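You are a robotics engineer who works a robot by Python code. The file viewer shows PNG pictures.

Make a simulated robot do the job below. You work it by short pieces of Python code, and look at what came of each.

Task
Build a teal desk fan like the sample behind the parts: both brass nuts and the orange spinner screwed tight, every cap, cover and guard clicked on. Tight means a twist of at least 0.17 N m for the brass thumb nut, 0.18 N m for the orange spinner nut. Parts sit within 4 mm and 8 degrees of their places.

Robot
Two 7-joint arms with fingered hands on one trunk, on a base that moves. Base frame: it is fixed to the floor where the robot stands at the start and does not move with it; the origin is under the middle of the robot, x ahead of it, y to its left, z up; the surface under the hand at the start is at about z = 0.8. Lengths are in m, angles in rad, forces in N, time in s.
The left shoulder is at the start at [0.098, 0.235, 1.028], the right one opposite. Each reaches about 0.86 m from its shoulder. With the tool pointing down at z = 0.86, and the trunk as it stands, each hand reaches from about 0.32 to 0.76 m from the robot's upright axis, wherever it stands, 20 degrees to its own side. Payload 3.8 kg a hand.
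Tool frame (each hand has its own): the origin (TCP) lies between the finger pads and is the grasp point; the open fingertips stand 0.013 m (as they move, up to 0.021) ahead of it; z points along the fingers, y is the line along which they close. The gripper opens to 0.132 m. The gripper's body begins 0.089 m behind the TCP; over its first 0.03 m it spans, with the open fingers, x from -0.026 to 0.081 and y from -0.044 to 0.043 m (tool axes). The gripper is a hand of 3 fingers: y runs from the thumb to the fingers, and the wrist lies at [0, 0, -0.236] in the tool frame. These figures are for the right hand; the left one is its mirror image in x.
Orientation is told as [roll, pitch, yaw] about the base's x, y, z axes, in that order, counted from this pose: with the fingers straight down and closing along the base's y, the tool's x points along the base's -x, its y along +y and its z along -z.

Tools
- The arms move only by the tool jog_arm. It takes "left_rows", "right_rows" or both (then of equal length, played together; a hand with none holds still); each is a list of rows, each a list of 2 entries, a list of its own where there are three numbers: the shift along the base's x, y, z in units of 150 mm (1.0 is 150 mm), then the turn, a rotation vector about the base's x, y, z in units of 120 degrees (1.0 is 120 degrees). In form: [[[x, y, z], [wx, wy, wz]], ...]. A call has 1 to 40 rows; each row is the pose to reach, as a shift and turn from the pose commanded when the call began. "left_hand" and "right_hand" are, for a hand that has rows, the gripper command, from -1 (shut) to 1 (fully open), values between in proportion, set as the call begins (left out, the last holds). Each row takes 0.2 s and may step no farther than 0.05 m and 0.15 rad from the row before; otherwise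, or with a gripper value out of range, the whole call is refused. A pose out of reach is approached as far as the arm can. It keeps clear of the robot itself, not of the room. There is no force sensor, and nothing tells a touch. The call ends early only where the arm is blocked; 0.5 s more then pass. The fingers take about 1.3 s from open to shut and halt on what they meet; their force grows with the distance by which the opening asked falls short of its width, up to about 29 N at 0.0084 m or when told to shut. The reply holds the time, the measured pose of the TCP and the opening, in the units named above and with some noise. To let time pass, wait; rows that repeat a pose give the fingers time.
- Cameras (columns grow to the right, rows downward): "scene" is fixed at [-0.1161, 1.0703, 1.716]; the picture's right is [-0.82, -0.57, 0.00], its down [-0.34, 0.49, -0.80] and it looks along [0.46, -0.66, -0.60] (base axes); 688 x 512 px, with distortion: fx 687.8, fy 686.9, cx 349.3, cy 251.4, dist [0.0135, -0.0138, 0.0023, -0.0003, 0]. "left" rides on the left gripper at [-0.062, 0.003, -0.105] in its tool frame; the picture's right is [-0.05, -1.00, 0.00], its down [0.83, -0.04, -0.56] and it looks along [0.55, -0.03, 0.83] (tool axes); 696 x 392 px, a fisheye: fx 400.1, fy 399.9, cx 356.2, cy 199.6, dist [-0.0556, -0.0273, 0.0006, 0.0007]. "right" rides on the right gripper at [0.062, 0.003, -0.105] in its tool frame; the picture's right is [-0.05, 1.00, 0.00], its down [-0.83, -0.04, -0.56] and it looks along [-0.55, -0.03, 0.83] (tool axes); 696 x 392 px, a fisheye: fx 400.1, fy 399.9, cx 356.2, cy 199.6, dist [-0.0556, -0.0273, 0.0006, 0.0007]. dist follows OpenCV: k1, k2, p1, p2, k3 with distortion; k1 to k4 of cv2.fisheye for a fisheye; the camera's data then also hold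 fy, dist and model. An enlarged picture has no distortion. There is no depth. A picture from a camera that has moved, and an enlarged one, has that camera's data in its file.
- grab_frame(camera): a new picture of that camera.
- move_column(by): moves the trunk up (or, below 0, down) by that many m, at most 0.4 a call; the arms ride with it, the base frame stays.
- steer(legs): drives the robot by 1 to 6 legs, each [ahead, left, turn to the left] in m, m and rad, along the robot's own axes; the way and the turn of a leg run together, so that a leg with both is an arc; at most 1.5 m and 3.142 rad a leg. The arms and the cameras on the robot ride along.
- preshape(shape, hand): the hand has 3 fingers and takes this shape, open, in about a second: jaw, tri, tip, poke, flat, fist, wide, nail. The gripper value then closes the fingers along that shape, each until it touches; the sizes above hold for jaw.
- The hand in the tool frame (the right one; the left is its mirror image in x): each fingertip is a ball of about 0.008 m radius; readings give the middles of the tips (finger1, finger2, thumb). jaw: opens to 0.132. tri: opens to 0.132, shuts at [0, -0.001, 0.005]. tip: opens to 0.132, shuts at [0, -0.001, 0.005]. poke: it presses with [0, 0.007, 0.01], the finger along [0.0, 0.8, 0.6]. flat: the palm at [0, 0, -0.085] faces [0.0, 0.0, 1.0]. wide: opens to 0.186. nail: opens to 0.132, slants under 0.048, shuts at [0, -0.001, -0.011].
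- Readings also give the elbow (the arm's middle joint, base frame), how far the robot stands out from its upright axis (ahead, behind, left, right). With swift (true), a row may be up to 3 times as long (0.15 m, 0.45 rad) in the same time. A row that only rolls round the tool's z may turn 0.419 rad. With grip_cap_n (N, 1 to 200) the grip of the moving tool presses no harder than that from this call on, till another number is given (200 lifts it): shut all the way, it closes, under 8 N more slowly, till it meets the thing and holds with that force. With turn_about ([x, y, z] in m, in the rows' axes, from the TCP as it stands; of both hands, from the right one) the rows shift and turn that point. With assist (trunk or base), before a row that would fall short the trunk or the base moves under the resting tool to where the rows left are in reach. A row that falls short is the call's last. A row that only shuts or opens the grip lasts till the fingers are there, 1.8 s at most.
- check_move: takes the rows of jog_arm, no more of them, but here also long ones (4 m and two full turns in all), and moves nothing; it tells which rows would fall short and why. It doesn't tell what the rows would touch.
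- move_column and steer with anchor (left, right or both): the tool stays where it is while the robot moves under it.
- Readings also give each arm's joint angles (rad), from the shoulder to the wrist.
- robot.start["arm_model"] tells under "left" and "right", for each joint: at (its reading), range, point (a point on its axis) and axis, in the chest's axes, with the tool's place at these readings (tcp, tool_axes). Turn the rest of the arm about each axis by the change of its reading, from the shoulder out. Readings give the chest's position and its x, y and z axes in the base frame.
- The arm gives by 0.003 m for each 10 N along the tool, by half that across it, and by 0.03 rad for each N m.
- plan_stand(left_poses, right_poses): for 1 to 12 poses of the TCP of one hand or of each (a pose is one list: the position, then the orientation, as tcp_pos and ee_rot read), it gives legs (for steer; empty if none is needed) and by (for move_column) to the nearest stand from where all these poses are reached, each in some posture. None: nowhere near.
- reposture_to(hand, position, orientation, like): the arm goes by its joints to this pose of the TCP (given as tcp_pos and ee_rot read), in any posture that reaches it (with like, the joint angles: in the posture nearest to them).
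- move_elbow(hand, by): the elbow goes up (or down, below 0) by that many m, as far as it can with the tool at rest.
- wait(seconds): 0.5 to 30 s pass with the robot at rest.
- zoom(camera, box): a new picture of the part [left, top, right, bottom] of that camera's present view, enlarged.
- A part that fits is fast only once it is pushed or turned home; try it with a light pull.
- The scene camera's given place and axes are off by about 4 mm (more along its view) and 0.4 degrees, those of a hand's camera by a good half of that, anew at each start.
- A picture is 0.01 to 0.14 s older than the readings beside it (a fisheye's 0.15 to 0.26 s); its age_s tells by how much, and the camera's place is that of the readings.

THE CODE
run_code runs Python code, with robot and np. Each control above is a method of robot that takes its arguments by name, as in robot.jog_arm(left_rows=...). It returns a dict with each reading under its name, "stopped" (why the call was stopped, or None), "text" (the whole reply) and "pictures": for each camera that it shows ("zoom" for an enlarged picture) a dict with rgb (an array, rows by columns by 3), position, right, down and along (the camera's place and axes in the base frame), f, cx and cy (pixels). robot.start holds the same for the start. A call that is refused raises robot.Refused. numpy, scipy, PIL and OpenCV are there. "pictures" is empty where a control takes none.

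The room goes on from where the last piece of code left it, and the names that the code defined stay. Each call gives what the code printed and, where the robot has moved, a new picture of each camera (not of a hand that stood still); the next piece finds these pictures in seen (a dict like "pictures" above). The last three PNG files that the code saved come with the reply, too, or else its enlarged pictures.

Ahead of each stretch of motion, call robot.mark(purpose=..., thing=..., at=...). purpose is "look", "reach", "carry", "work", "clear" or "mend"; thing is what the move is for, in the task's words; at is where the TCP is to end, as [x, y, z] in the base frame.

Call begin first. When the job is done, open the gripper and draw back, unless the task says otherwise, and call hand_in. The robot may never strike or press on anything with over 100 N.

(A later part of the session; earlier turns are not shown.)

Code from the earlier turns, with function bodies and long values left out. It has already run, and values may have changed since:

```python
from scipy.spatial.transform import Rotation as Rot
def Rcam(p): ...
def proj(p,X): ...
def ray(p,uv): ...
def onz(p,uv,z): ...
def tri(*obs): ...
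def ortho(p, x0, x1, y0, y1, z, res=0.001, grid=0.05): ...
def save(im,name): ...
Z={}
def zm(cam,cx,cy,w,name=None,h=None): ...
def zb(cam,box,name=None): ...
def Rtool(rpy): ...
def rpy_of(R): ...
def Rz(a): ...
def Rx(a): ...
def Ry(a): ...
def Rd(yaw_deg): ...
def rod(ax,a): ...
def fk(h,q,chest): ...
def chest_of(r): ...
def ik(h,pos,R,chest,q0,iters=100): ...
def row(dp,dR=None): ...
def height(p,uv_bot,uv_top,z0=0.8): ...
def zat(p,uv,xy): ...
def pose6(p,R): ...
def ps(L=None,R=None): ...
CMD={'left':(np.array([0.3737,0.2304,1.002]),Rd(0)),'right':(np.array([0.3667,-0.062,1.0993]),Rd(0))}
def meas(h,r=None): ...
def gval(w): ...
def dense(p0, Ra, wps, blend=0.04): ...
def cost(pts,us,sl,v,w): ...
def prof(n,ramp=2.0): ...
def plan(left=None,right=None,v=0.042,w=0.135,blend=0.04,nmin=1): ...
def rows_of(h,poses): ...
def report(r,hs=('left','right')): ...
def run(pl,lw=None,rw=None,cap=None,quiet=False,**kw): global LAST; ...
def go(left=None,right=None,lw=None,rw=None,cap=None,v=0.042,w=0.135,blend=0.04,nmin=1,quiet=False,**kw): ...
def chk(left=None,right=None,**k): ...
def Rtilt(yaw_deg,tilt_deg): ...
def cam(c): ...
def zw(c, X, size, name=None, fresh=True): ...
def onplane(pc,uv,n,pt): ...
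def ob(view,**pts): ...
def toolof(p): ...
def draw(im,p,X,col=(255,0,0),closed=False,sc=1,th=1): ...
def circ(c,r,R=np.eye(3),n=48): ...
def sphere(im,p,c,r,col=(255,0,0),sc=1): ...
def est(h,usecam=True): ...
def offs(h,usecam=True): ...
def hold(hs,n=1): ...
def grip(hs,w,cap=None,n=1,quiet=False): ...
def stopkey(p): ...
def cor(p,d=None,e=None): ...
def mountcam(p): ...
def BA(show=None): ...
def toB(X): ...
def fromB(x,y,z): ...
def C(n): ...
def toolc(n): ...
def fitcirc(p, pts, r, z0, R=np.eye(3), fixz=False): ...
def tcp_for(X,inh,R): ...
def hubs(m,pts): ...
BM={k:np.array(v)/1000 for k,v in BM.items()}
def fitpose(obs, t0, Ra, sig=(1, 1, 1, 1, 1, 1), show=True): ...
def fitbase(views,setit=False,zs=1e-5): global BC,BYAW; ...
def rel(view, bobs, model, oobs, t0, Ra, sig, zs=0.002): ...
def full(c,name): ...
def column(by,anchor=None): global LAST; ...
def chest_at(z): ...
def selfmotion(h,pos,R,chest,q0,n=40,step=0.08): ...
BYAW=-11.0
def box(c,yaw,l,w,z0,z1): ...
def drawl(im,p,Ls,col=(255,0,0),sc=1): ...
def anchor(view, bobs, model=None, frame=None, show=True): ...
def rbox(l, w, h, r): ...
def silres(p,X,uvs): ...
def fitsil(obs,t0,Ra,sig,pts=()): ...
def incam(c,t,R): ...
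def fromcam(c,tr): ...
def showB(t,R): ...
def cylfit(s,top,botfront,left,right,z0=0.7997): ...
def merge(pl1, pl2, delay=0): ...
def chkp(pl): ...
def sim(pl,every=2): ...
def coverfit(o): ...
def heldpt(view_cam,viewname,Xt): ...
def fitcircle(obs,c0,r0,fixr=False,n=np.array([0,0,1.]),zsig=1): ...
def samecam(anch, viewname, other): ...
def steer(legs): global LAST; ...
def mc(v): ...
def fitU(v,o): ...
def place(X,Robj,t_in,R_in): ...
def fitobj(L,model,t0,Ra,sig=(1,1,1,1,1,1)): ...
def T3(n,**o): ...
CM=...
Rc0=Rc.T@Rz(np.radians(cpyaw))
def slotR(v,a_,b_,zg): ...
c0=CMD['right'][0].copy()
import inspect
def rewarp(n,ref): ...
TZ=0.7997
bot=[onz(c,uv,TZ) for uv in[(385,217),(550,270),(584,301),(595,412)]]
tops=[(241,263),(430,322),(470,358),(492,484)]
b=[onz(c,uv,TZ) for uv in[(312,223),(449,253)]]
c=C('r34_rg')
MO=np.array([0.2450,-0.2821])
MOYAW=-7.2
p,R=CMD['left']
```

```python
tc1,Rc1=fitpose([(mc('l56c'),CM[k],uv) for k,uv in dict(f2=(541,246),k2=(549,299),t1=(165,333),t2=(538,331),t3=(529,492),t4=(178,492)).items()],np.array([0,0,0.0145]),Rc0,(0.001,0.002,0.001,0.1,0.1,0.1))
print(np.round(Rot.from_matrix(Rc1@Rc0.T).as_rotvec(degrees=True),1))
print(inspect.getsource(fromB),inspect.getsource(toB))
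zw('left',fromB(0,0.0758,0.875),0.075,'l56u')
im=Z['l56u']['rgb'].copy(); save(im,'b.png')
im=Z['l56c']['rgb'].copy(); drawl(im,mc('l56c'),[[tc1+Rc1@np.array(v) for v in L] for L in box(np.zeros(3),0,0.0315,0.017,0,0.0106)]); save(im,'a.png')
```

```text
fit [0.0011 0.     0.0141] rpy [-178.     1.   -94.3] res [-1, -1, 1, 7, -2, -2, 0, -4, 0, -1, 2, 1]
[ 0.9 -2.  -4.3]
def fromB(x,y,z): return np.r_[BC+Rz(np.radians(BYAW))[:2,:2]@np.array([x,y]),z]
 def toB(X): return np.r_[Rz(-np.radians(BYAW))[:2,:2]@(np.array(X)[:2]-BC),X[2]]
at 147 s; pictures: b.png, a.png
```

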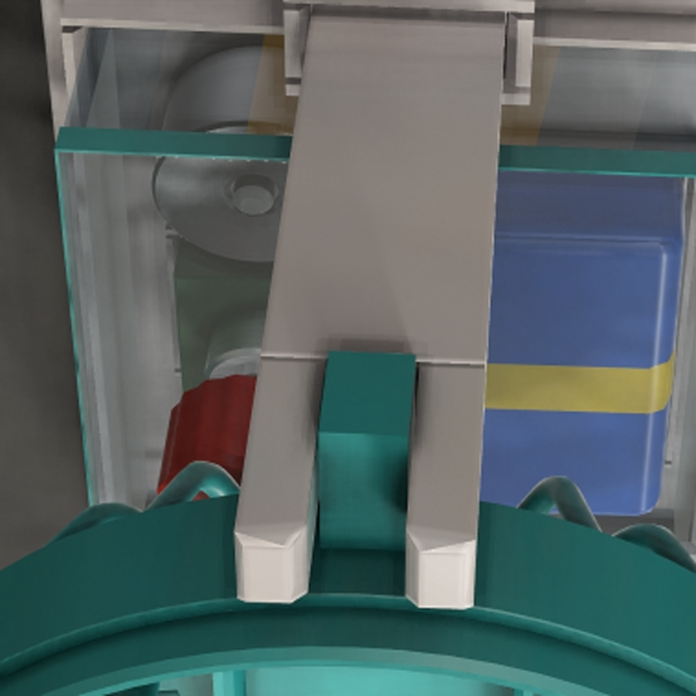

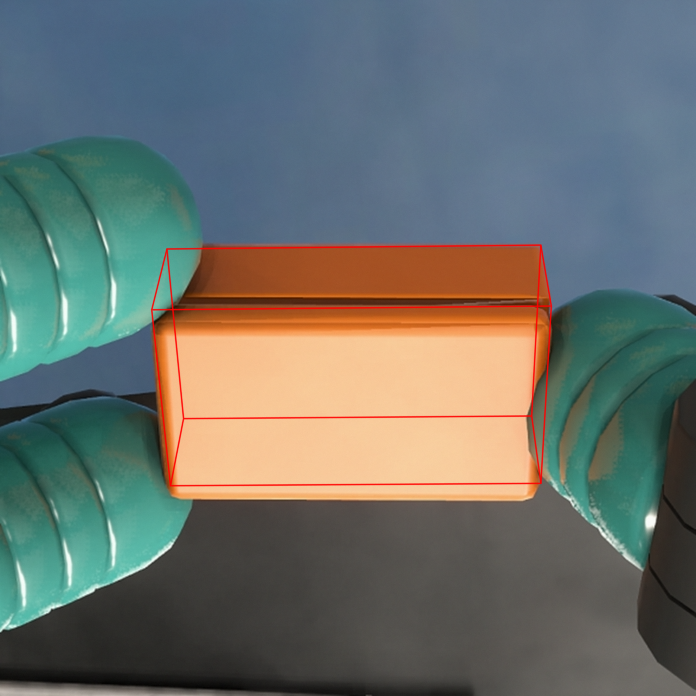

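```python
Rc1=Rz(np.radians(-3.7))@Rc0; tc1=np.array([0.0011,0,0.0142])
bo=dict(pl1=(562,217),pl3=(218,203),rim1=(543,283),rim3=(233,270),sLa=(441,273),sLb=(331,268),cv1=(536,350),cv3=(230,338))
a=anchor('l55z',bo)
fitbase({'l55z':bo})
b=samecam(a,'l56u') if False else None
for z in(0.9075,0.9085):
    print(z,[np.round(toB(onz(a,uv,z))*1000,1)[:2].tolist() for uv in[(312,509),(336,509),(335,537),(312,536),(390,510),(412,509),(411,539),(388,539)]])
print([np.round(toB(onz(a,uv,0.8843))*1000,1)[:2].tolist() for uv in[(319,428),(419,432)]])
```

```text
l55z anchor [-1.9  1.  -1.9 -4.8  0.3  3.5] res [-1, 3, 1, 2, 1, 6, -1, 6, 0, -4, -1, -3, 1, -5, -1, -5]
 fit [0.2964 0.2331 0.    ] rpy [  0.    0.  -10.3] res [-2, 3, 3, 2, 0, 6, 0, 6, -1, -4, 0, -3, 0, -5, 0, -5]
0.9075 [[-12.5, 79.5], [-6.6, 79.8], [-7.0, 68.2], [-12.8, 68.3], [6.7, 80.2], [12.1, 80.9], [12.1, 68.4], [6.3, 68.1]]
0.9085 [[-12.3, 81.0], [-6.4, 81.3], [-6.9, 69.7], [-12.6, 69.8], [6.7, 81.6], [12.1, 82.3], [12.1, 69.9], [6.4, 69.6]]
[[-13.5, 80.6], [12.8, 80.5]]
at 147 s; pictures: none, as the robot has not moved
```

```python
robot.mark(purpose='clear',thing='rear guard',at=(c0+[0,0,0.06]).tolist())
Rg=CMD['right'][1]
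go(right=[(c0-[0,0,0.0007],Rg)],nmin=1)
grip(['right'],0.132,cap=29,n=2)
Rb=Rz(np.radians(BYAW))
hovL=place(fromB(0,0.0758,0.9135),Rb,tc1,Rc1); print(hovL[0],np.degrees(rpy_of(hovL[1])))
Rm=Rd(MOYAW)
pR=plan(right=[(c0+[0,0,0.07],Rg),(np.array([0.33,0.14,1.04]),Rd(-85)),(np.array([0.33,-0.12,1.04]),Rd(-35)),(np.r_[MO+[0.003,0],0.95],Rm),(np.r_[MO,0.875],Rm)])
pL=plan(left=[(hovL[0]+[0.005,0.04,0.04],hovL[1]),(hovL[0]+[0,0,0.015],hovL[1]),hovL],blend=0.02)
print(len(pR['right']),len(pL['left']))
pl=merge(pR,pL,delay=len(pR['right'])-len(pL['left'])); sim(pl); chkp(pl)
```

```text
t 147.4 stopped None
  right [0.2933 0.2377 0.9008] err mm [-2.5 -0.3  1.3] rpy [   0.4    0.  -100.7] rerr [-0.001 -0.003 -0.004] w 0.1188 elbow [0.3035, -0.0394, 1.2426]
     q [2.002, 0.072, -1.644, 1.45, 1.812, -1.18, 1.902] tips [[0.0119, 0.0691, 0.0051], [-0.0121, 0.0678, 0.005], [-0.0003, -0.0684, 0.0053]]
t 148.7 stopped None
  right [0.2932 0.2366 0.8999] err mm [-2.6 -1.4  0.4] rpy [   0.4   -0.1 -100.6] rerr [-0.003 -0.003 -0.002] w 0.131 elbow [0.3035, -0.0394, 1.2426]
     q [2.002, 0.07, -1.644, 1.45, 1.81, -1.18, 1.902] tips [[0.0128, 0.0751, 0.0048], [-0.0116, 0.0739, 0.0054], [0.0003, -0.0759, 0.0035]]
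[0.3088 0.3115 0.9277] [ 0.      0.     76.1967]
20 7
0  l [0.36 0.48 0.96] el [0.1  0.6  1.28] e0 r [0.296 0.238 0.91 ] el [ 0.3  -0.04  1.25] e0 gap 0.18
2  l [0.36 0.48 0.96] el [0.1  0.6  1.28] e0 r [0.301 0.222 0.978] el [ 0.3  -0.07  1.29] e0 gap 0.19
4  l [0.36 0.48 0.96] el [0.1  0.6  1.28] e0 r [0.323 0.159 1.025] el [ 0.31 -0.14  1.31] e0 gap 0.25
6  l [0.36 0.48 0.96] el [0.1  0.6  1.28] e0 r [0.33 0.09 1.04] el [ 0.31 -0.21  1.32] e0 gap 0.33
8  l [0.36 0.48 0.96] el [0.1  0.6  1.28] e0 r [0.33  0.011 1.04 ] el [ 0.29 -0.28  1.31] e0 gap 0.36
10  l [0.36 0.48 0.96] el [0.1  0.6  1.28] e0 r [ 0.33  -0.068  1.04 ] el [ 0.26 -0.36  1.3 ] e0 gap 0.41
12  l [0.36 0.48 0.96] el [0.1  0.6  1.28] e0 r [ 0.319 -0.141  1.028] el [ 0.21 -0.42  1.29] e0 gap 0.47
14  l [0.347 0.443 0.962] el [0.1  0.59 1.28] e0 r [ 0.286 -0.207  0.992] el [ 0.14 -0.46  1.28] e0 gap 0.47
16  l [0.32  0.37  0.967] el [0.13 0.58 1.28] e0 r [ 0.255 -0.269  0.953] el [ 0.07 -0.48  1.28] e0 gap 0.47
18  l [0.309 0.313 0.937] el [0.18 0.56 1.27] e0 r [ 0.245 -0.282  0.885] el [ 0.08 -0.49  1.26] e0 gap 0.47
19  l [0.309 0.312 0.928] el [0.18 0.56 1.27] e0 r [ 0.245 -0.282  0.875] el [ 0.08 -0.49  1.26] e0 gap 0.47
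{'right': [1.36, 1.77, -1.63, 2.45, 1.38, -1.08, -0.43], 'left': [1.7, 1.46, -1.67, 2.34, -1.55, 1.21, 0.96]}
20 rows: every row is in reach
left fingertips at the last pose, as now bent (base frame): [[0.291, 0.328, 0.923], [0.285, 0.305, 0.923], [0.33, 0.306, 0.924]]
right fingertips at the last pose, as now bent (base frame): [[0.241, -0.207, 0.87], [0.265, -0.211, 0.87], [0.234, -0.358, 0.871]]
at 149 s; pictures: scene, right
```

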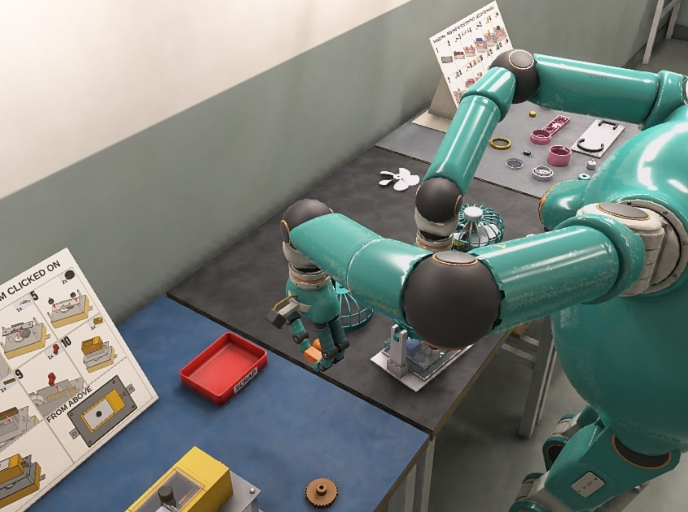

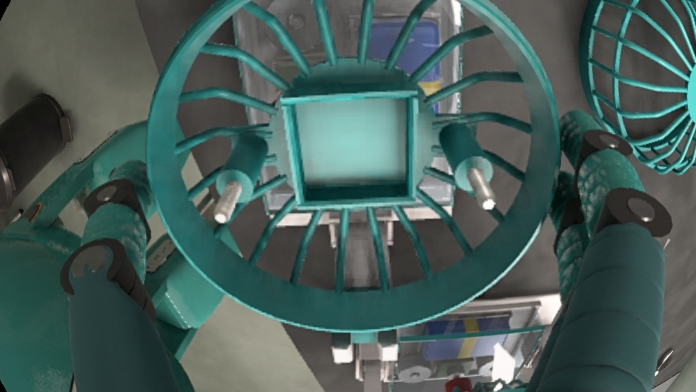

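```python
zw('right',fromB(0,0,0.885),0.11,'r56g'); full('right','r56')
robot.mark(purpose='reach',thing='motor (right hand); orange cap carried to the left upright (left hand)',at=[MO[0],MO[1],0.875])
run(pl)
zw('left',fromB(0,0.0758,0.905),0.065,'l57'); zw('scene',fromB(0,0.0758,0.905),0.12,'s57'); zw('right',np.r_[MO,0.82],0.10,'r57')
save(Z['l57']['rgb'],'a.png'); save(Z['s57']['rgb'],'b.png'); save(Z['r57']['rgb'],'c.png')
```

```text
t 153.2 stopped None
  right [ 0.2433 -0.2827  0.8748] err mm [-1.7 -0.6 -0.2] rpy [ 0.2  0.  -7.3] rerr [ 0.004 -0.001 -0.001] w 0.131 elbow [0.0775, -0.4856, 1.2581]
     q [1.325, 1.777, -1.599, 2.452, 1.377, -1.077, -0.436] tips [[0.0125, 0.0735, 0.0057], [-0.0116, 0.0739, 0.0054], [0.0003, -0.0759, 0.0035]]
  left [0.3092 0.3125 0.9269] err mm [ 0.4  1.  -0.8] rpy [ 0.1  0.1 76.3] rerr [-0.     0.002  0.001] w 0.0262 elbow [0.1797, 0.5609, 1.2656]
     q [1.689, 1.456, -1.665, 2.328, -1.553, 1.213, 0.956] tips [[-0.0121, 0.0208, 0.0055], [0.0122, 0.0213, 0.0053], [0.0001, -0.0221, 0.0041]]
at 153 s; pictures: scene, right, left, a.png, b.png, c.png
```

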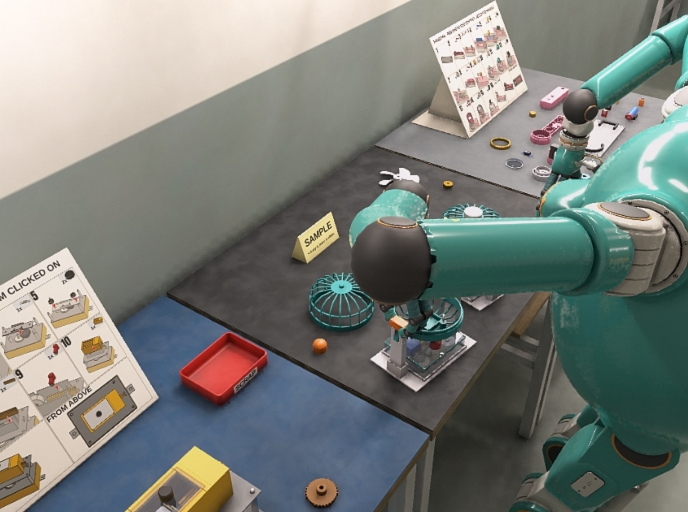

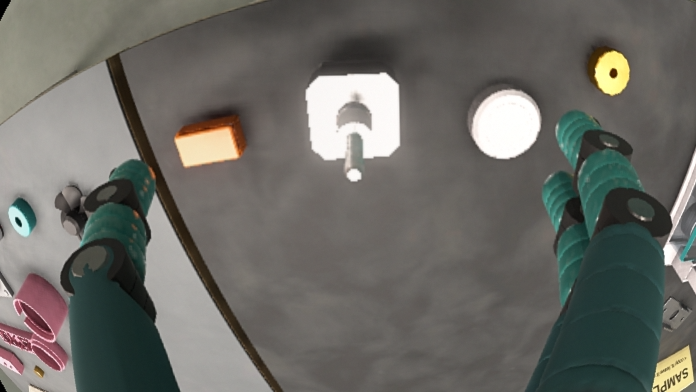

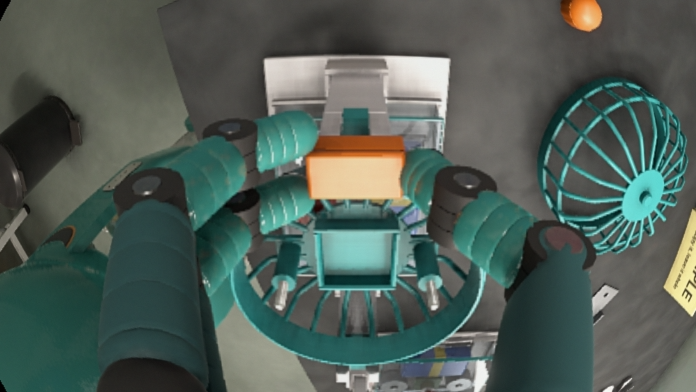

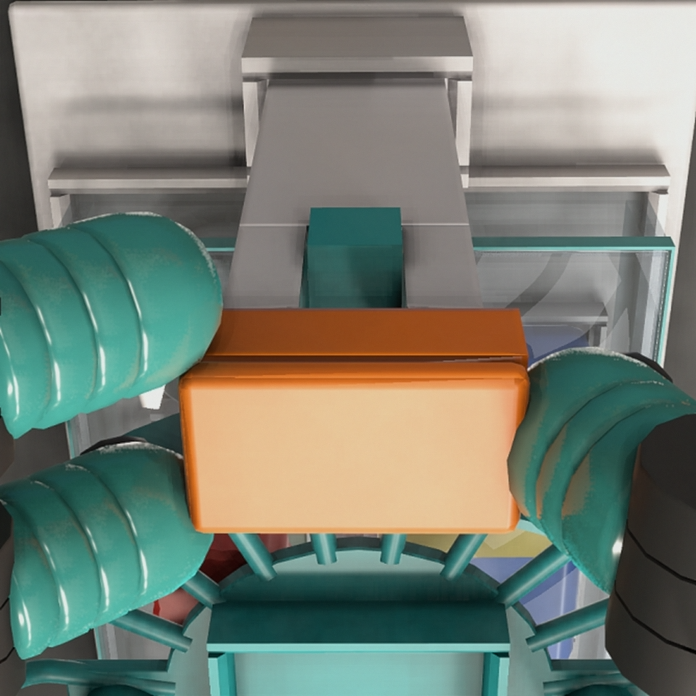

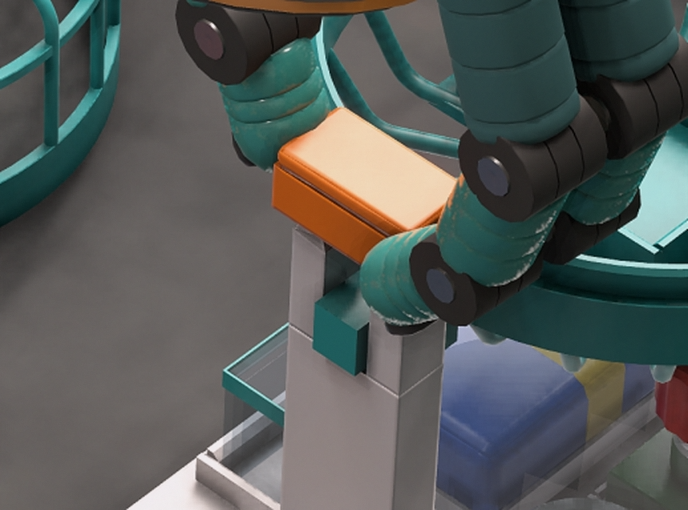

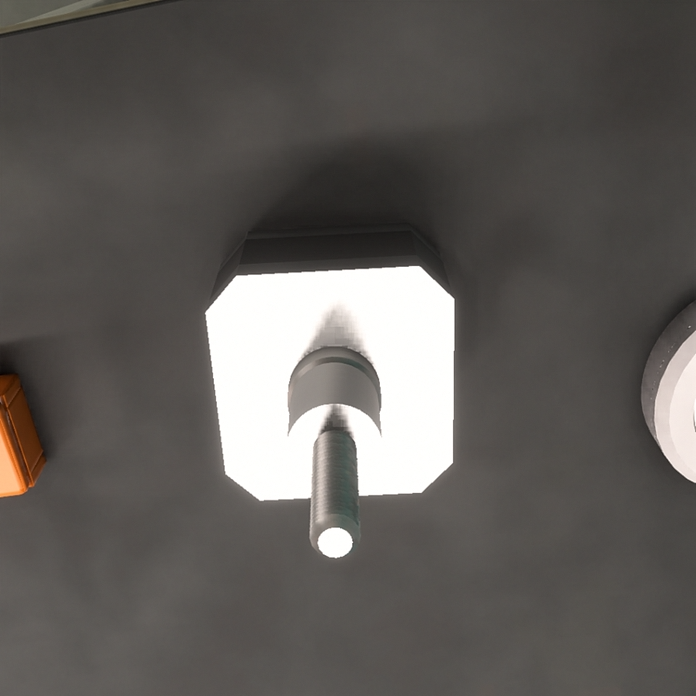

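```python
BM.update(uLf=(0.013,0.0818,0.8843),uLn=(-0.013,0.0818,0.8843),uLi=(-0.013,0.0698,0.8843),uLp=(0.013,0.0818,0.9074),
          uRf=(0.013,-0.0818,0.8843),uRn=(-0.013,-0.0818,0.8843),uRfi=(0.013,-0.0698,0.8843),uRni=(-0.013,-0.0698,0.8843))
aL=anchor('l57',dict(uLn=(239,225),uLf=(470,225),sLb=(243,57),sLa=(473,57),rim3=(49,170),rim1=(668,167),cv1=(676,249)))
aS=anchor('s57',dict(uLf=(288,326),uLn=(399,396),uLi=(441,366),uLp=(293,231),cv1=(223,371),rim1=(196,455)))
oL=dict(f2=(520,309),k2=(527,357),t1=(190,388),t2=(518,389),t3=(509,526),t4=(201,526))
oS=dict(f2=(272,207),k2=(274,163),t2=(283,152),t3=(340,109))
t,R=fitobj([(aL,oL),(aS,oS)],CM,fromB(0,0.0758,0.9135),Rb,(1,1,1,0.02,0.02,0.03))
p,Rt=CMD['left']; print('by kinematics',toB(meas('left')[0]+meas('left')[1]@tc1))
for n,a,f in(('l57',aL,'a.png'),('s57',aS,'b.png')):
    im=Z[n]['rgb'].copy(); drawl(im,a,[[t+R@np.array(v) for v in L] for L in box(np.zeros(3),0,0.0315,0.017,0,0.0106)])
    drawl(im,a,box(fromB(0,0.0758,0),BYAW,0.026,0.012,0.8843,0.908),(0,0,255)); save(im,f)
```

```text
l57 anchor [-0.4  0.4  1.  -6.   3.5 10. ] res [1, 0, 0, 1, -1, -3, 1, -2, -1, 4, 2, 8, -2, -6]
s57 anchor [0.4 0.1 0.4 0.4 0.7 1.6] res [0, -1, -1, 2, 2, -2, -1, -2, -1, 1, 1, 2]
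 fit [0.3089 0.3105 0.9122] rpy [ 2.  -0.5 -9.1] res [-1, 0, 1, 7, -2, -2, 0, -6, 0, 1, 1, 2, -2, 0, 0, -1, -1, 1, 0, 3]
in base mm [  0.4  75.9 912.2] rpy [ 2.  -0.5  1. ]
by kinematics [0.0002 0.0768 0.9127]
at 153 s; pictures: a.png, b.png
```

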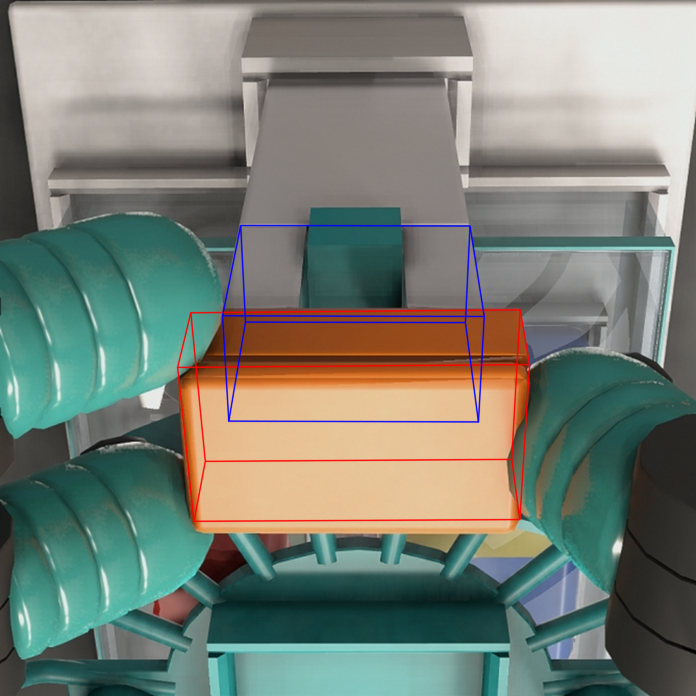

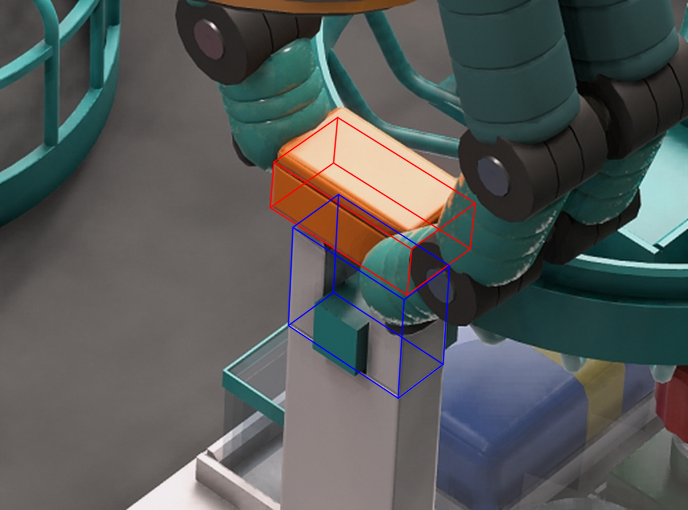

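```python
h_=0.024
MM=dict(a=(-0.018,-0.013,h_),b=(-0.013,-0.018,h_),c=(0.013,-0.018,h_),d=(0.018,-0.013,h_),e=(0.018,0.013,h_),f=(0.013,0.018,h_),g=(-0.013,0.018,h_),h=(-0.018,0.013,h_),tip=(0,0,0.0704))
o=dict(a=(238,277),b=(206,315),c=(226,473),d=(259,499),e=(422,491),f=(452,462),g=(453,298),h=(418,266),tip=(335,542))
tm,Rmo=fitpose([(C('r57'),MM[k],uv) for k,uv in o.items()],np.r_[MO,TZ],Rz(np.radians(MOYAW)),(1,1,0.0007,1e-4,1e-4,1))
print('tool',toolc('r57')[0], 'motor in tool',toolc('r57')[1].T@(tm-toolc('r57')[0]))
zw('right',[0.251,-0.353,0.806],0.06,'r57c'); zw('right',[0.262,-0.222,0.806],0.06,'r57b'); zw('right',[0.245,-0.17,0.806],0.05,'r57n')
save(Z['r57c']['rgb'],'a.png'); save(Z['r57b']['rgb'],'b.png'); save(Z['r57n']['rgb'],'c.png')
```

```text
fit [ 0.2448 -0.2824  0.8003] rpy [-0. -0. -7.] res [-1, 0, 1, -2, 1, 0, 2, 0, -1, -1, 0, -1, 0, 1, 0, 0, 0, 2]
tool [ 0.2438 -0.284   0.8748] motor in tool [-0.0007  0.0014  0.0745]
at 153 s; pictures: a.png, b.png, c.png
```

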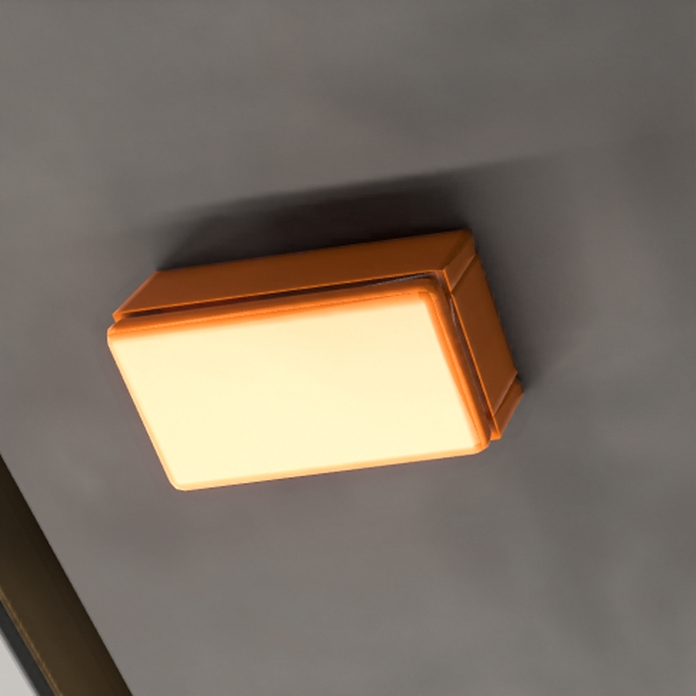

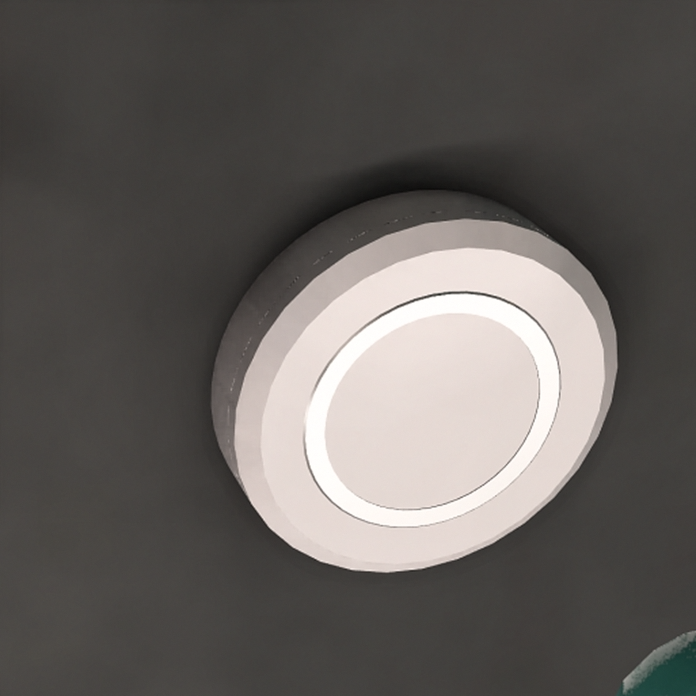

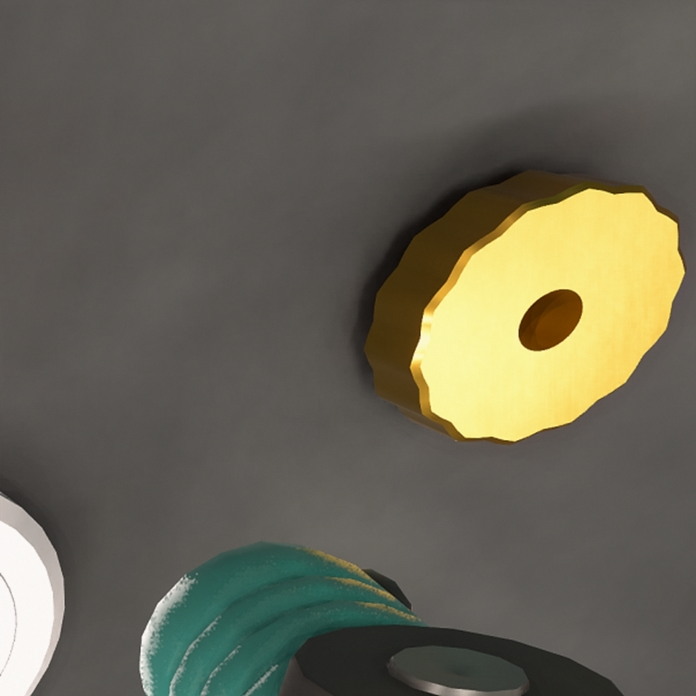

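```python
o=dict(f2=(470,229),f1=(158,271),k1=(112,316),k2=(443,271),f3=(524,388),t1=(116,342),t2=(422,299),t3=(474,449),t4=(181,485))
tC2,RC2=fitpose([(C('r57c'),CM[k],uv) for k,uv in o.items()],np.array([0.251,-0.353,TZ]),Rz(np.radians(87.5)),(1,1,0.0007,1e-4,1e-4,1))
xb=fitcircle([(C('r57b'),[(305,430),(460,292),(560,385),(405,527)]),(C('r45_ba'),[(377,330),(420,301),(508,395),(472,433)]),(C('r33'),[(281,405),(370,311),(406,340),(312,431)])],np.array([0.262,-0.222,0.811]),0.01)
BG=xb[:3]
print('badge r at chamfer', [round(np.linalg.norm((onz(C('r57b'),uv,BG[2]-0.002)-BG)[:2]),4) for uv in[(234,440),(465,219),(618,360),(385,572)]])
print('badge r at table', [round(np.linalg.norm((onz(C('r57b'),uv,TZ)-BG)[:2]),4) for uv in[(211,400),(300,235),(430,190)]])
N2,res=tri((C('r57n'),(551,320)),(C('r33'),(655,347)),(C('r34_rg'),(368,157)),(C('s_right'),(368,441))); print(N2,res)
print('nut r',[round(np.linalg.norm((onz(C('r57n'),uv,N2[2]-0.0005)-N2)[:2]),4) for uv in[(411,365),(515,443),(685,270),(585,185),(530,200),(456,441)]])
print('nut bottom',[round(np.linalg.norm((onz(C('r57n'),uv,TZ)-N2)[:2]),4) for uv in[(365,348),(530,170),(468,192)]])
print('hole r',[round(np.linalg.norm((onz(C('r57n'),uv,N2[2])-N2)[:2]),4) for uv in[(519,332),(583,307),(563,289),(537,351)]])
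```

```text
fit [ 0.2501 -0.3549  0.799 ] rpy [ 0.  -0.  87.7] res [0, 2, -2, 4, -1, 4, -2, 4, -2, 4, -1, -7, 3, -6, 4, -3, 1, -1]
circle [ 0.266  -0.2118  0.8097  0.012 ] base mm [  49.8 -445.8  809.7] res [-1, 0, 0, 0, -1, -1, 0, 1, 0, 0, 1, 1]
badge r at chamfer [np.float64(0.0182), np.float64(0.0182), np.float64(0.0182), np.float64(0.0181)]
badge r at table [np.float64(0.0185), np.float64(0.0189), np.float64(0.0185)]
[ 0.2402 -0.1516  0.8124] [0.0004 0.0011 0.0012 0.0007]
nut r [np.float64(0.0126), np.float64(0.0128), np.float64(0.0123), np.float64(0.0118), np.float64(0.0123), np.float64(0.0129)]
nut bottom [np.float64(0.0104), np.float64(0.0115), np.float64(0.0103)]
hole r [np.float64(0.0029), np.float64(0.0029), np.float64(0.0025), np.float64(0.0033)]
at 153 s; pictures: none, as the robot has not moved
```

```python
MO=tm[:2].copy(); MOYAW=-7.0; Rm=Rd(MOYAW)
pl_,Rl=CMD['left']
Rl2=Rz(np.radians(-0.7))@Rl
seatL=pl_+Rb@np.array([-0.0003,0,0])+[0,0,-0.0132]
robot.mark(purpose='carry',thing='orange cap onto the left upright (left hand); reach for the motor (right hand)',at=seatL.tolist())
gM=np.r_[MO+[0.0005,0.0002],0.8227]
go(left=[(seatL,Rl2)],right=[(gM,Rm)],rw=0.052,nmin=6)
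zw('left',fromB(0,0.0758,0.90),0.065,'l58'); zw('scene',fromB(0,0.0758,0.90),0.12,'s58'); zw('right',np.r_[MO,0.825],0.08,'r58')
save(Z['l58']['rgb'],'a.png'); save(Z['s58']['rgb'],'b.png'); save(Z['r58']['rgb'],'c.png')
```

```text
t 154.8 stopped None
  left [0.3082 0.3117 0.9155] err mm [-0.3  0.1  1. ] rpy [-0.1 -0.1 75.2] rerr [ 0.002 -0.001 -0.005] w 0.0262 elbow [0.1837, 0.558, 1.2618]
     q [1.658, 1.435, -1.681, 2.325, -1.599, 1.194, 0.958] tips [[-0.0121, 0.0208, 0.0055], [0.0122, 0.0213, 0.0053], [0.0001, -0.0221, 0.0041]]
  right [ 0.2438 -0.2819  0.823 ] err mm [-1.5  0.3  0.3] rpy [ 0.2  0.1 -7.3] rerr [ 0.004  0.    -0.005] w 0.056 elbow [0.1049, -0.4836, 1.2357]
     q [1.269, 1.656, -1.721, 2.379, 1.208, -0.979, -0.349] tips [[0.0126, 0.033, 0.0047], [-0.0121, 0.0324, 0.0055], [0.0004, -0.0386, 0.0041]]
at 155 s; pictures: scene, right, left, a.png, b.png, c.png
```

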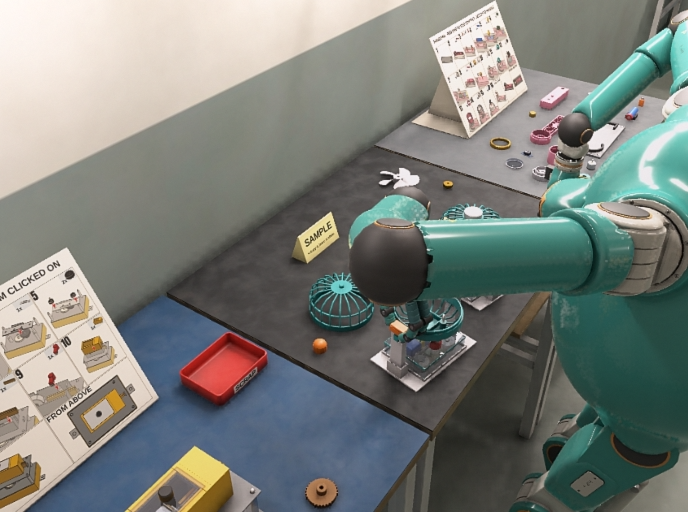

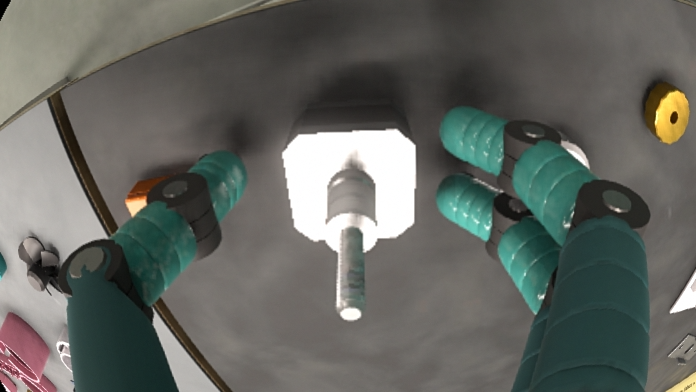

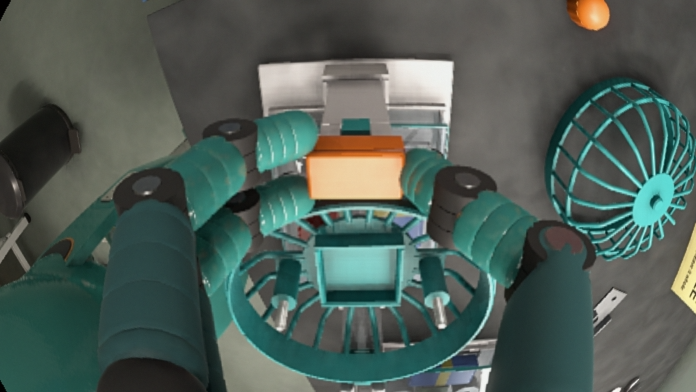

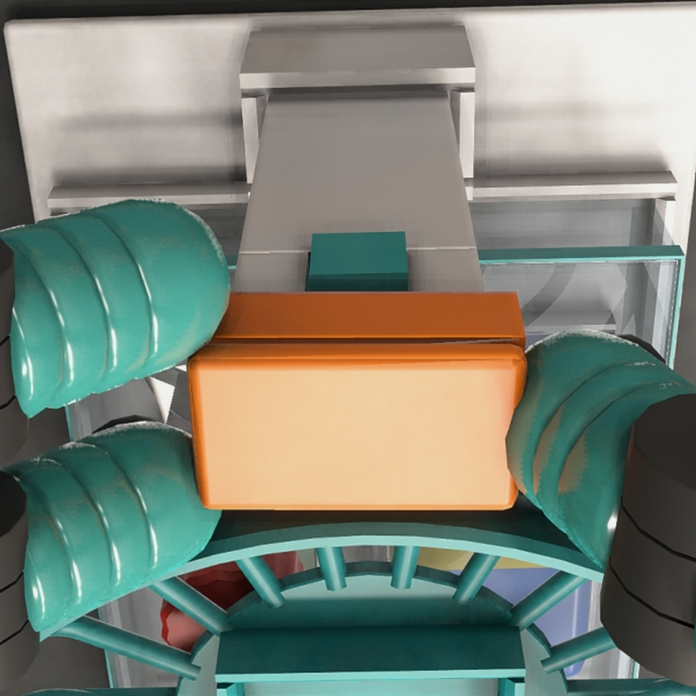

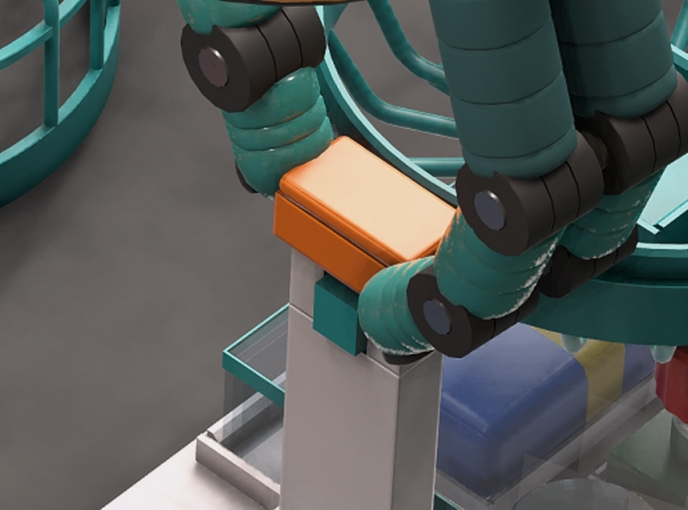

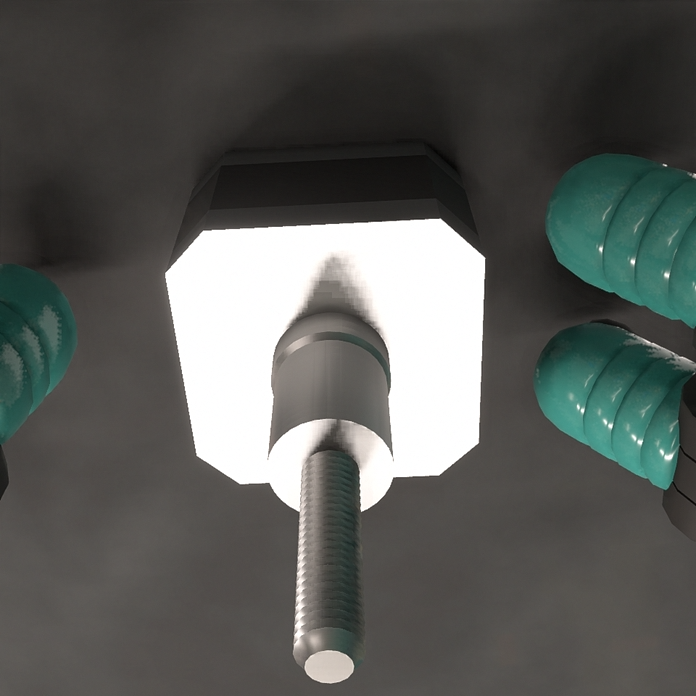

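```python
o=dict(a=(203,232),b=(167,273),c=(198,456),d=(238,483),e=(439,474),f=(478,442),g=(484,259),h=(440,219),tip=(329,666))
R0=Rd(0).T@np.eye(3)
tmi,Rmi=fitpose([(mc('r58'),MM[k],uv) for k,uv in o.items()],np.array([0,0,0.023]),R0,(1,1,0.001,0.01,0.01,1))
print(np.round(Rot.from_matrix(Rmi@R0.T).as_rotvec(degrees=True),1))
aS=anchor('s58',dict(uLf=(289,304),uLn=(399,375),cv1=(223,350),rim1=(196,434)))
oS=dict(f2=(273,235),k2=(275,192),t2=(284,181),t3=(341,137))
print([np.round(toB(zat(aS,uv,fromB(*xy,0))),4) for uv,xy in[((273,235),(0.0157,0.0843)),((275,192),(0.0157,0.0843))]])
```

```text
fit [-0.0019  0.0007  0.0217] rpy [179.6   0.7 179.9] res [2, -1, 0, 1, 0, -1, 2, 1, -1, 1, -1, 0, -1, -1, -1, 0, 0, 1]
[ 0.4 -0.7 -0.1]
s58 anchor [ 0.3  0.6  0.   0.2  0.3 -2.8] res [0, -1, 0, 0, -1, 0, 1, 1]
[array([0.0154, 0.084 , 0.9005]), array([0.0154, 0.084 , 0.9108])]
at 155 s; pictures: none, as the robot has not moved
```

```python
robot.mark(purpose='work',thing='orange cap pressed home (left hand); motor gripped (right hand)',at=(seatL-[0,0,0.002]).tolist())
go(left=[(seatL-[0,0,0.0062],Rl2)],right=[(gM+[0.002,0,0],Rm)],lw=0,rw=0,cap=22,nmin=4)
zw('left',fromB(0,0.0758,0.90),0.065,'l59'); zw('scene',fromB(0,0.0758,0.90),0.12,'s59'); zw('right',np.r_[MO,0.825],0.08,'r59')
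save(Z['l59']['rgb'],'a.png'); save(Z['s59']['rgb'],'b.png'); save(Z['r59']['rgb'],'c.png')
```

```text
t 156.8 stopped None
  left [0.3092 0.3114 0.9123] err mm [ 0.7 -0.2  4. ] rpy [-0.2 -0.3 75.1] rerr [ 0.004 -0.005 -0.008] w 0.0236 elbow [0.188, 0.5588, 1.2607]
     q [1.648, 1.431, -1.682, 2.323, -1.611, 1.187, 0.958] tips [[-0.011, 0.0103, 0.0033], [0.0118, 0.0222, 0.0051], [0.0008, -0.0178, 0.0027]]
  right [ 0.2447 -0.2829  0.8224] err mm [-2.6 -0.7 -0.3] rpy [ 0.3  0.  -7.3] rerr [ 0.006 -0.001 -0.005] w 0.0311 elbow [0.1049, -0.4836, 1.2357]
     q [1.269, 1.656, -1.719, 2.374, 1.211, -0.977, -0.356] tips [[0.0117, 0.0221, 0.0053], [-0.0117, 0.0229, 0.0046], [0.0006, -0.0234, 0.0042]]
at 157 s; pictures: scene, right, left, a.png, b.png, c.png
```

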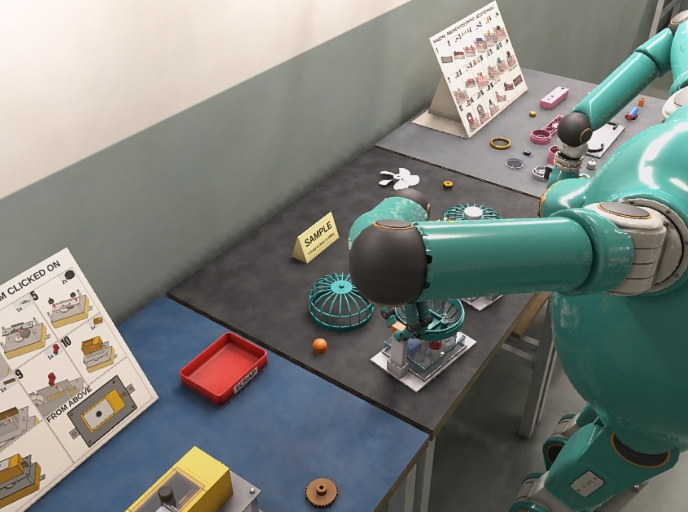

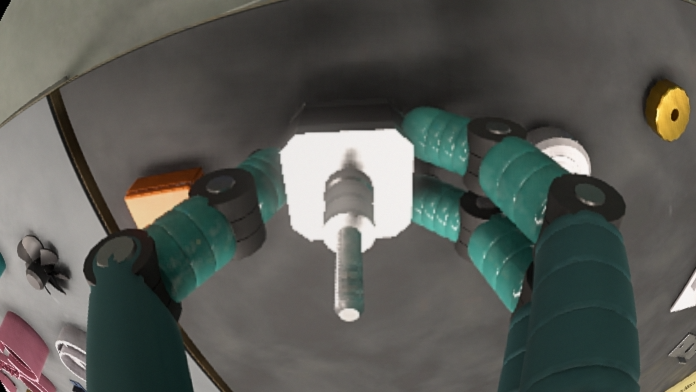

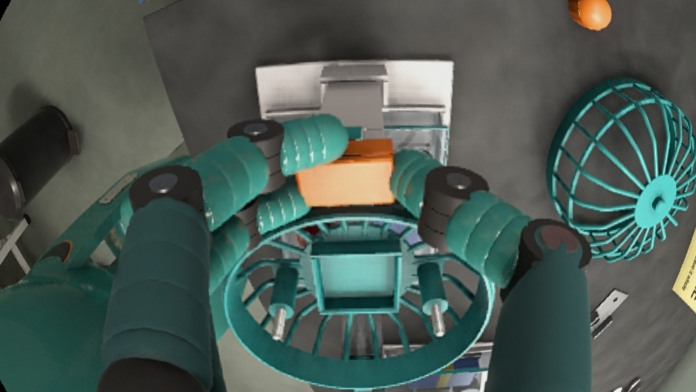

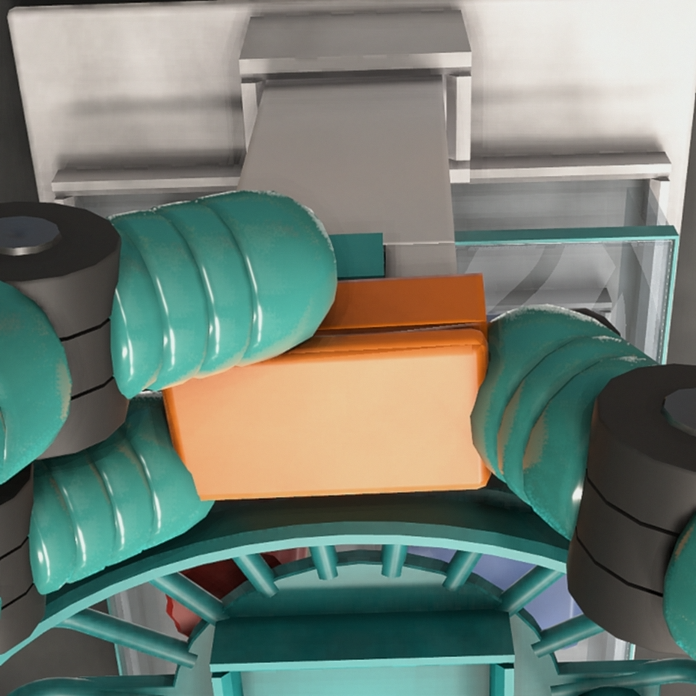

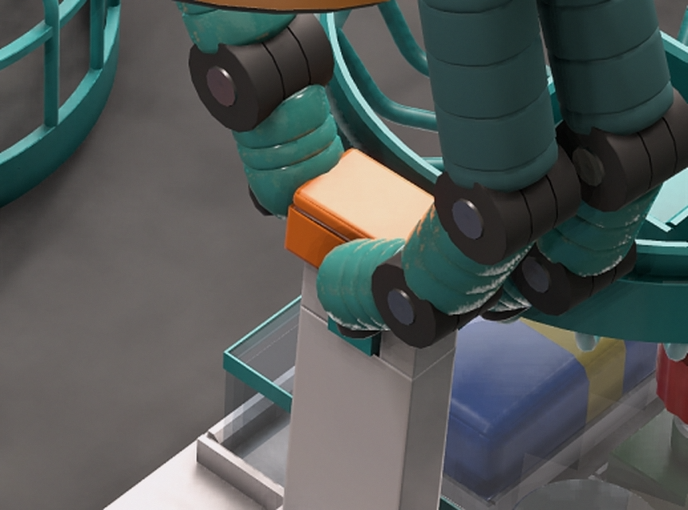

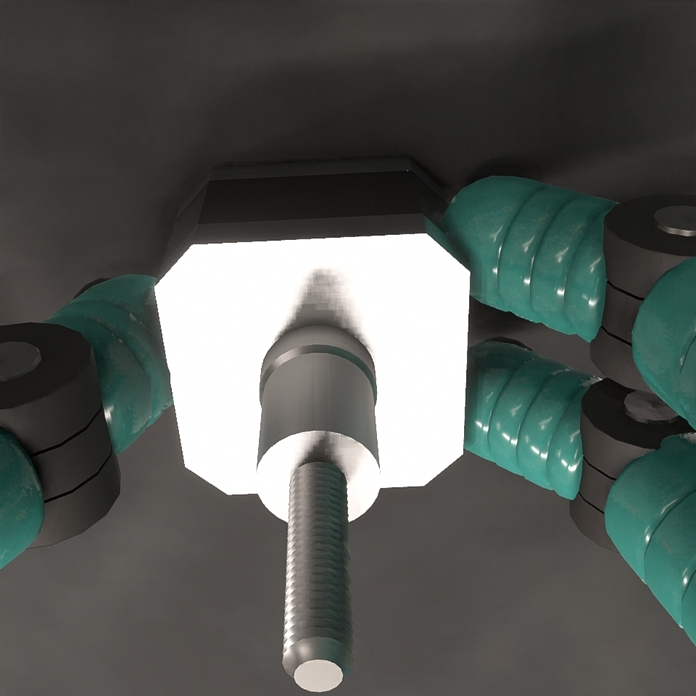

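```python
robot.mark(purpose='work',thing='orange cap, light pull',at=(seatL+[0,0,0.002]).tolist())
go(left=[(seatL+[0,0,0.0025]+Rb@[0.0012,0,0],Rl2)],cap=12,nmin=2)
zw('left',fromB(0,0.0758,0.90),0.065,'l60'); zw('scene',fromB(0,0.0758,0.90),0.12,'s60')
save(Z['l60']['rgb'],'a.png'); save(Z['s60']['rgb'],'b.png')
```

```text
t 157.6 stopped None
  left [0.31   0.3116 0.9179] err mm [0.3 0.2 0.9] rpy [-0.2 -0.4 75.1] rerr [ 0.006 -0.005 -0.007] w 0.023 elbow [0.1828, 0.5605, 1.264]
     q [1.658, 1.44, -1.674, 2.325, -1.592, 1.199, 0.953] tips [[-0.0119, 0.013, 0.0045], [0.0125, 0.0226, 0.0052], [0.0008, -0.0178, 0.0027]]
at 158 s; pictures: scene, left, a.png, b.png
```

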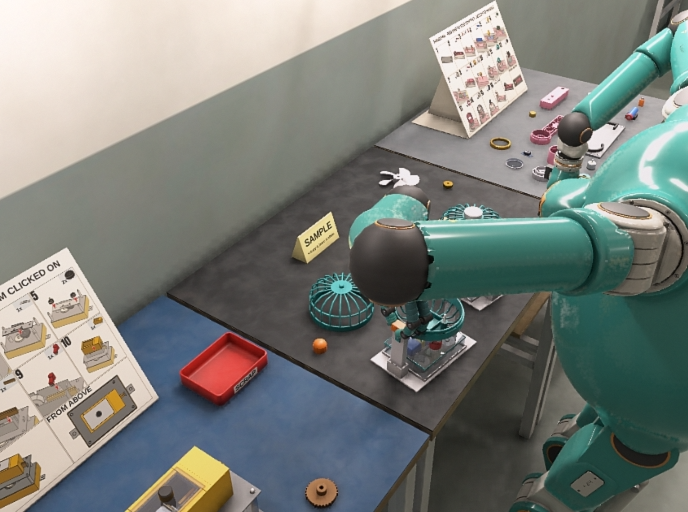

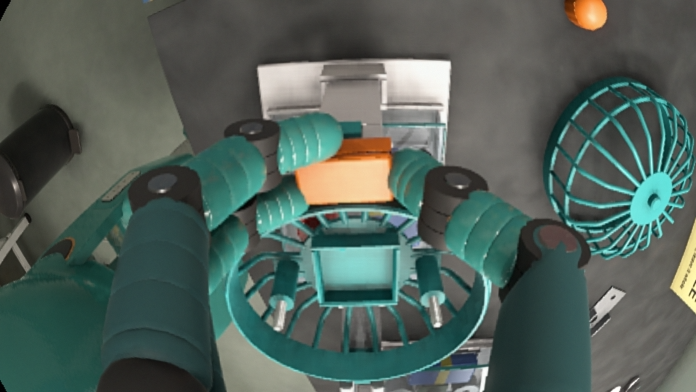

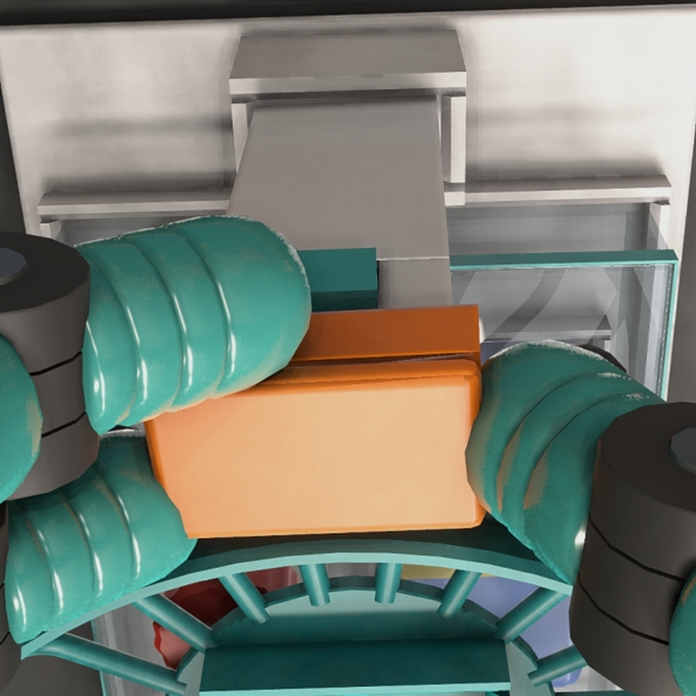

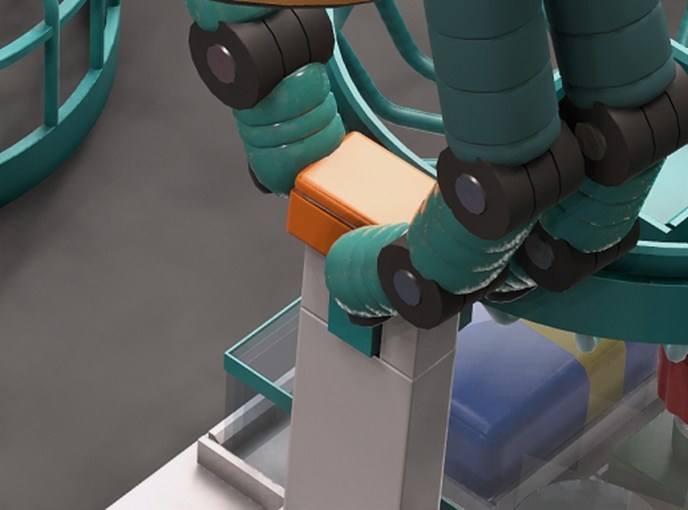

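```python
robot.mark(purpose='work',thing='orange cap pressed home again',at=(seatL-[0,0,0.003]).tolist())
sL2=seatL+Rb@[0.003,-0.0003,0]
go(left=[(sL2-[0,0,0.002],Rl2),(sL2-[0,0,0.0115],Rl2)],cap=16,nmin=5,blend=0.002)
zw('left',fromB(0,0.0758,0.90),0.065,'l61'); zw('scene',fromB(0,0.0758,0.90),0.12,'s61')
save(Z['l61']['rgb'],'a.png'); save(Z['s61']['rgb'],'b.png')
```

```text
t 159.0 stopped None
  left [0.3117 0.31   0.9103] err mm [ 0.3 -0.8  7.3] rpy [-0.2 -0.2 75.1] rerr [ 0.002 -0.005 -0.008] w 0.0229 elbow [0.1855, 0.5578, 1.2587]
     q [1.639, 1.422, -1.676, 2.309, -1.611, 1.185, 0.953] tips [[-0.0123, 0.012, 0.0042], [0.0125, 0.0226, 0.0052], [0.0005, -0.0168, 0.003]]
at 159 s; pictures: scene, left, a.png, b.png
```

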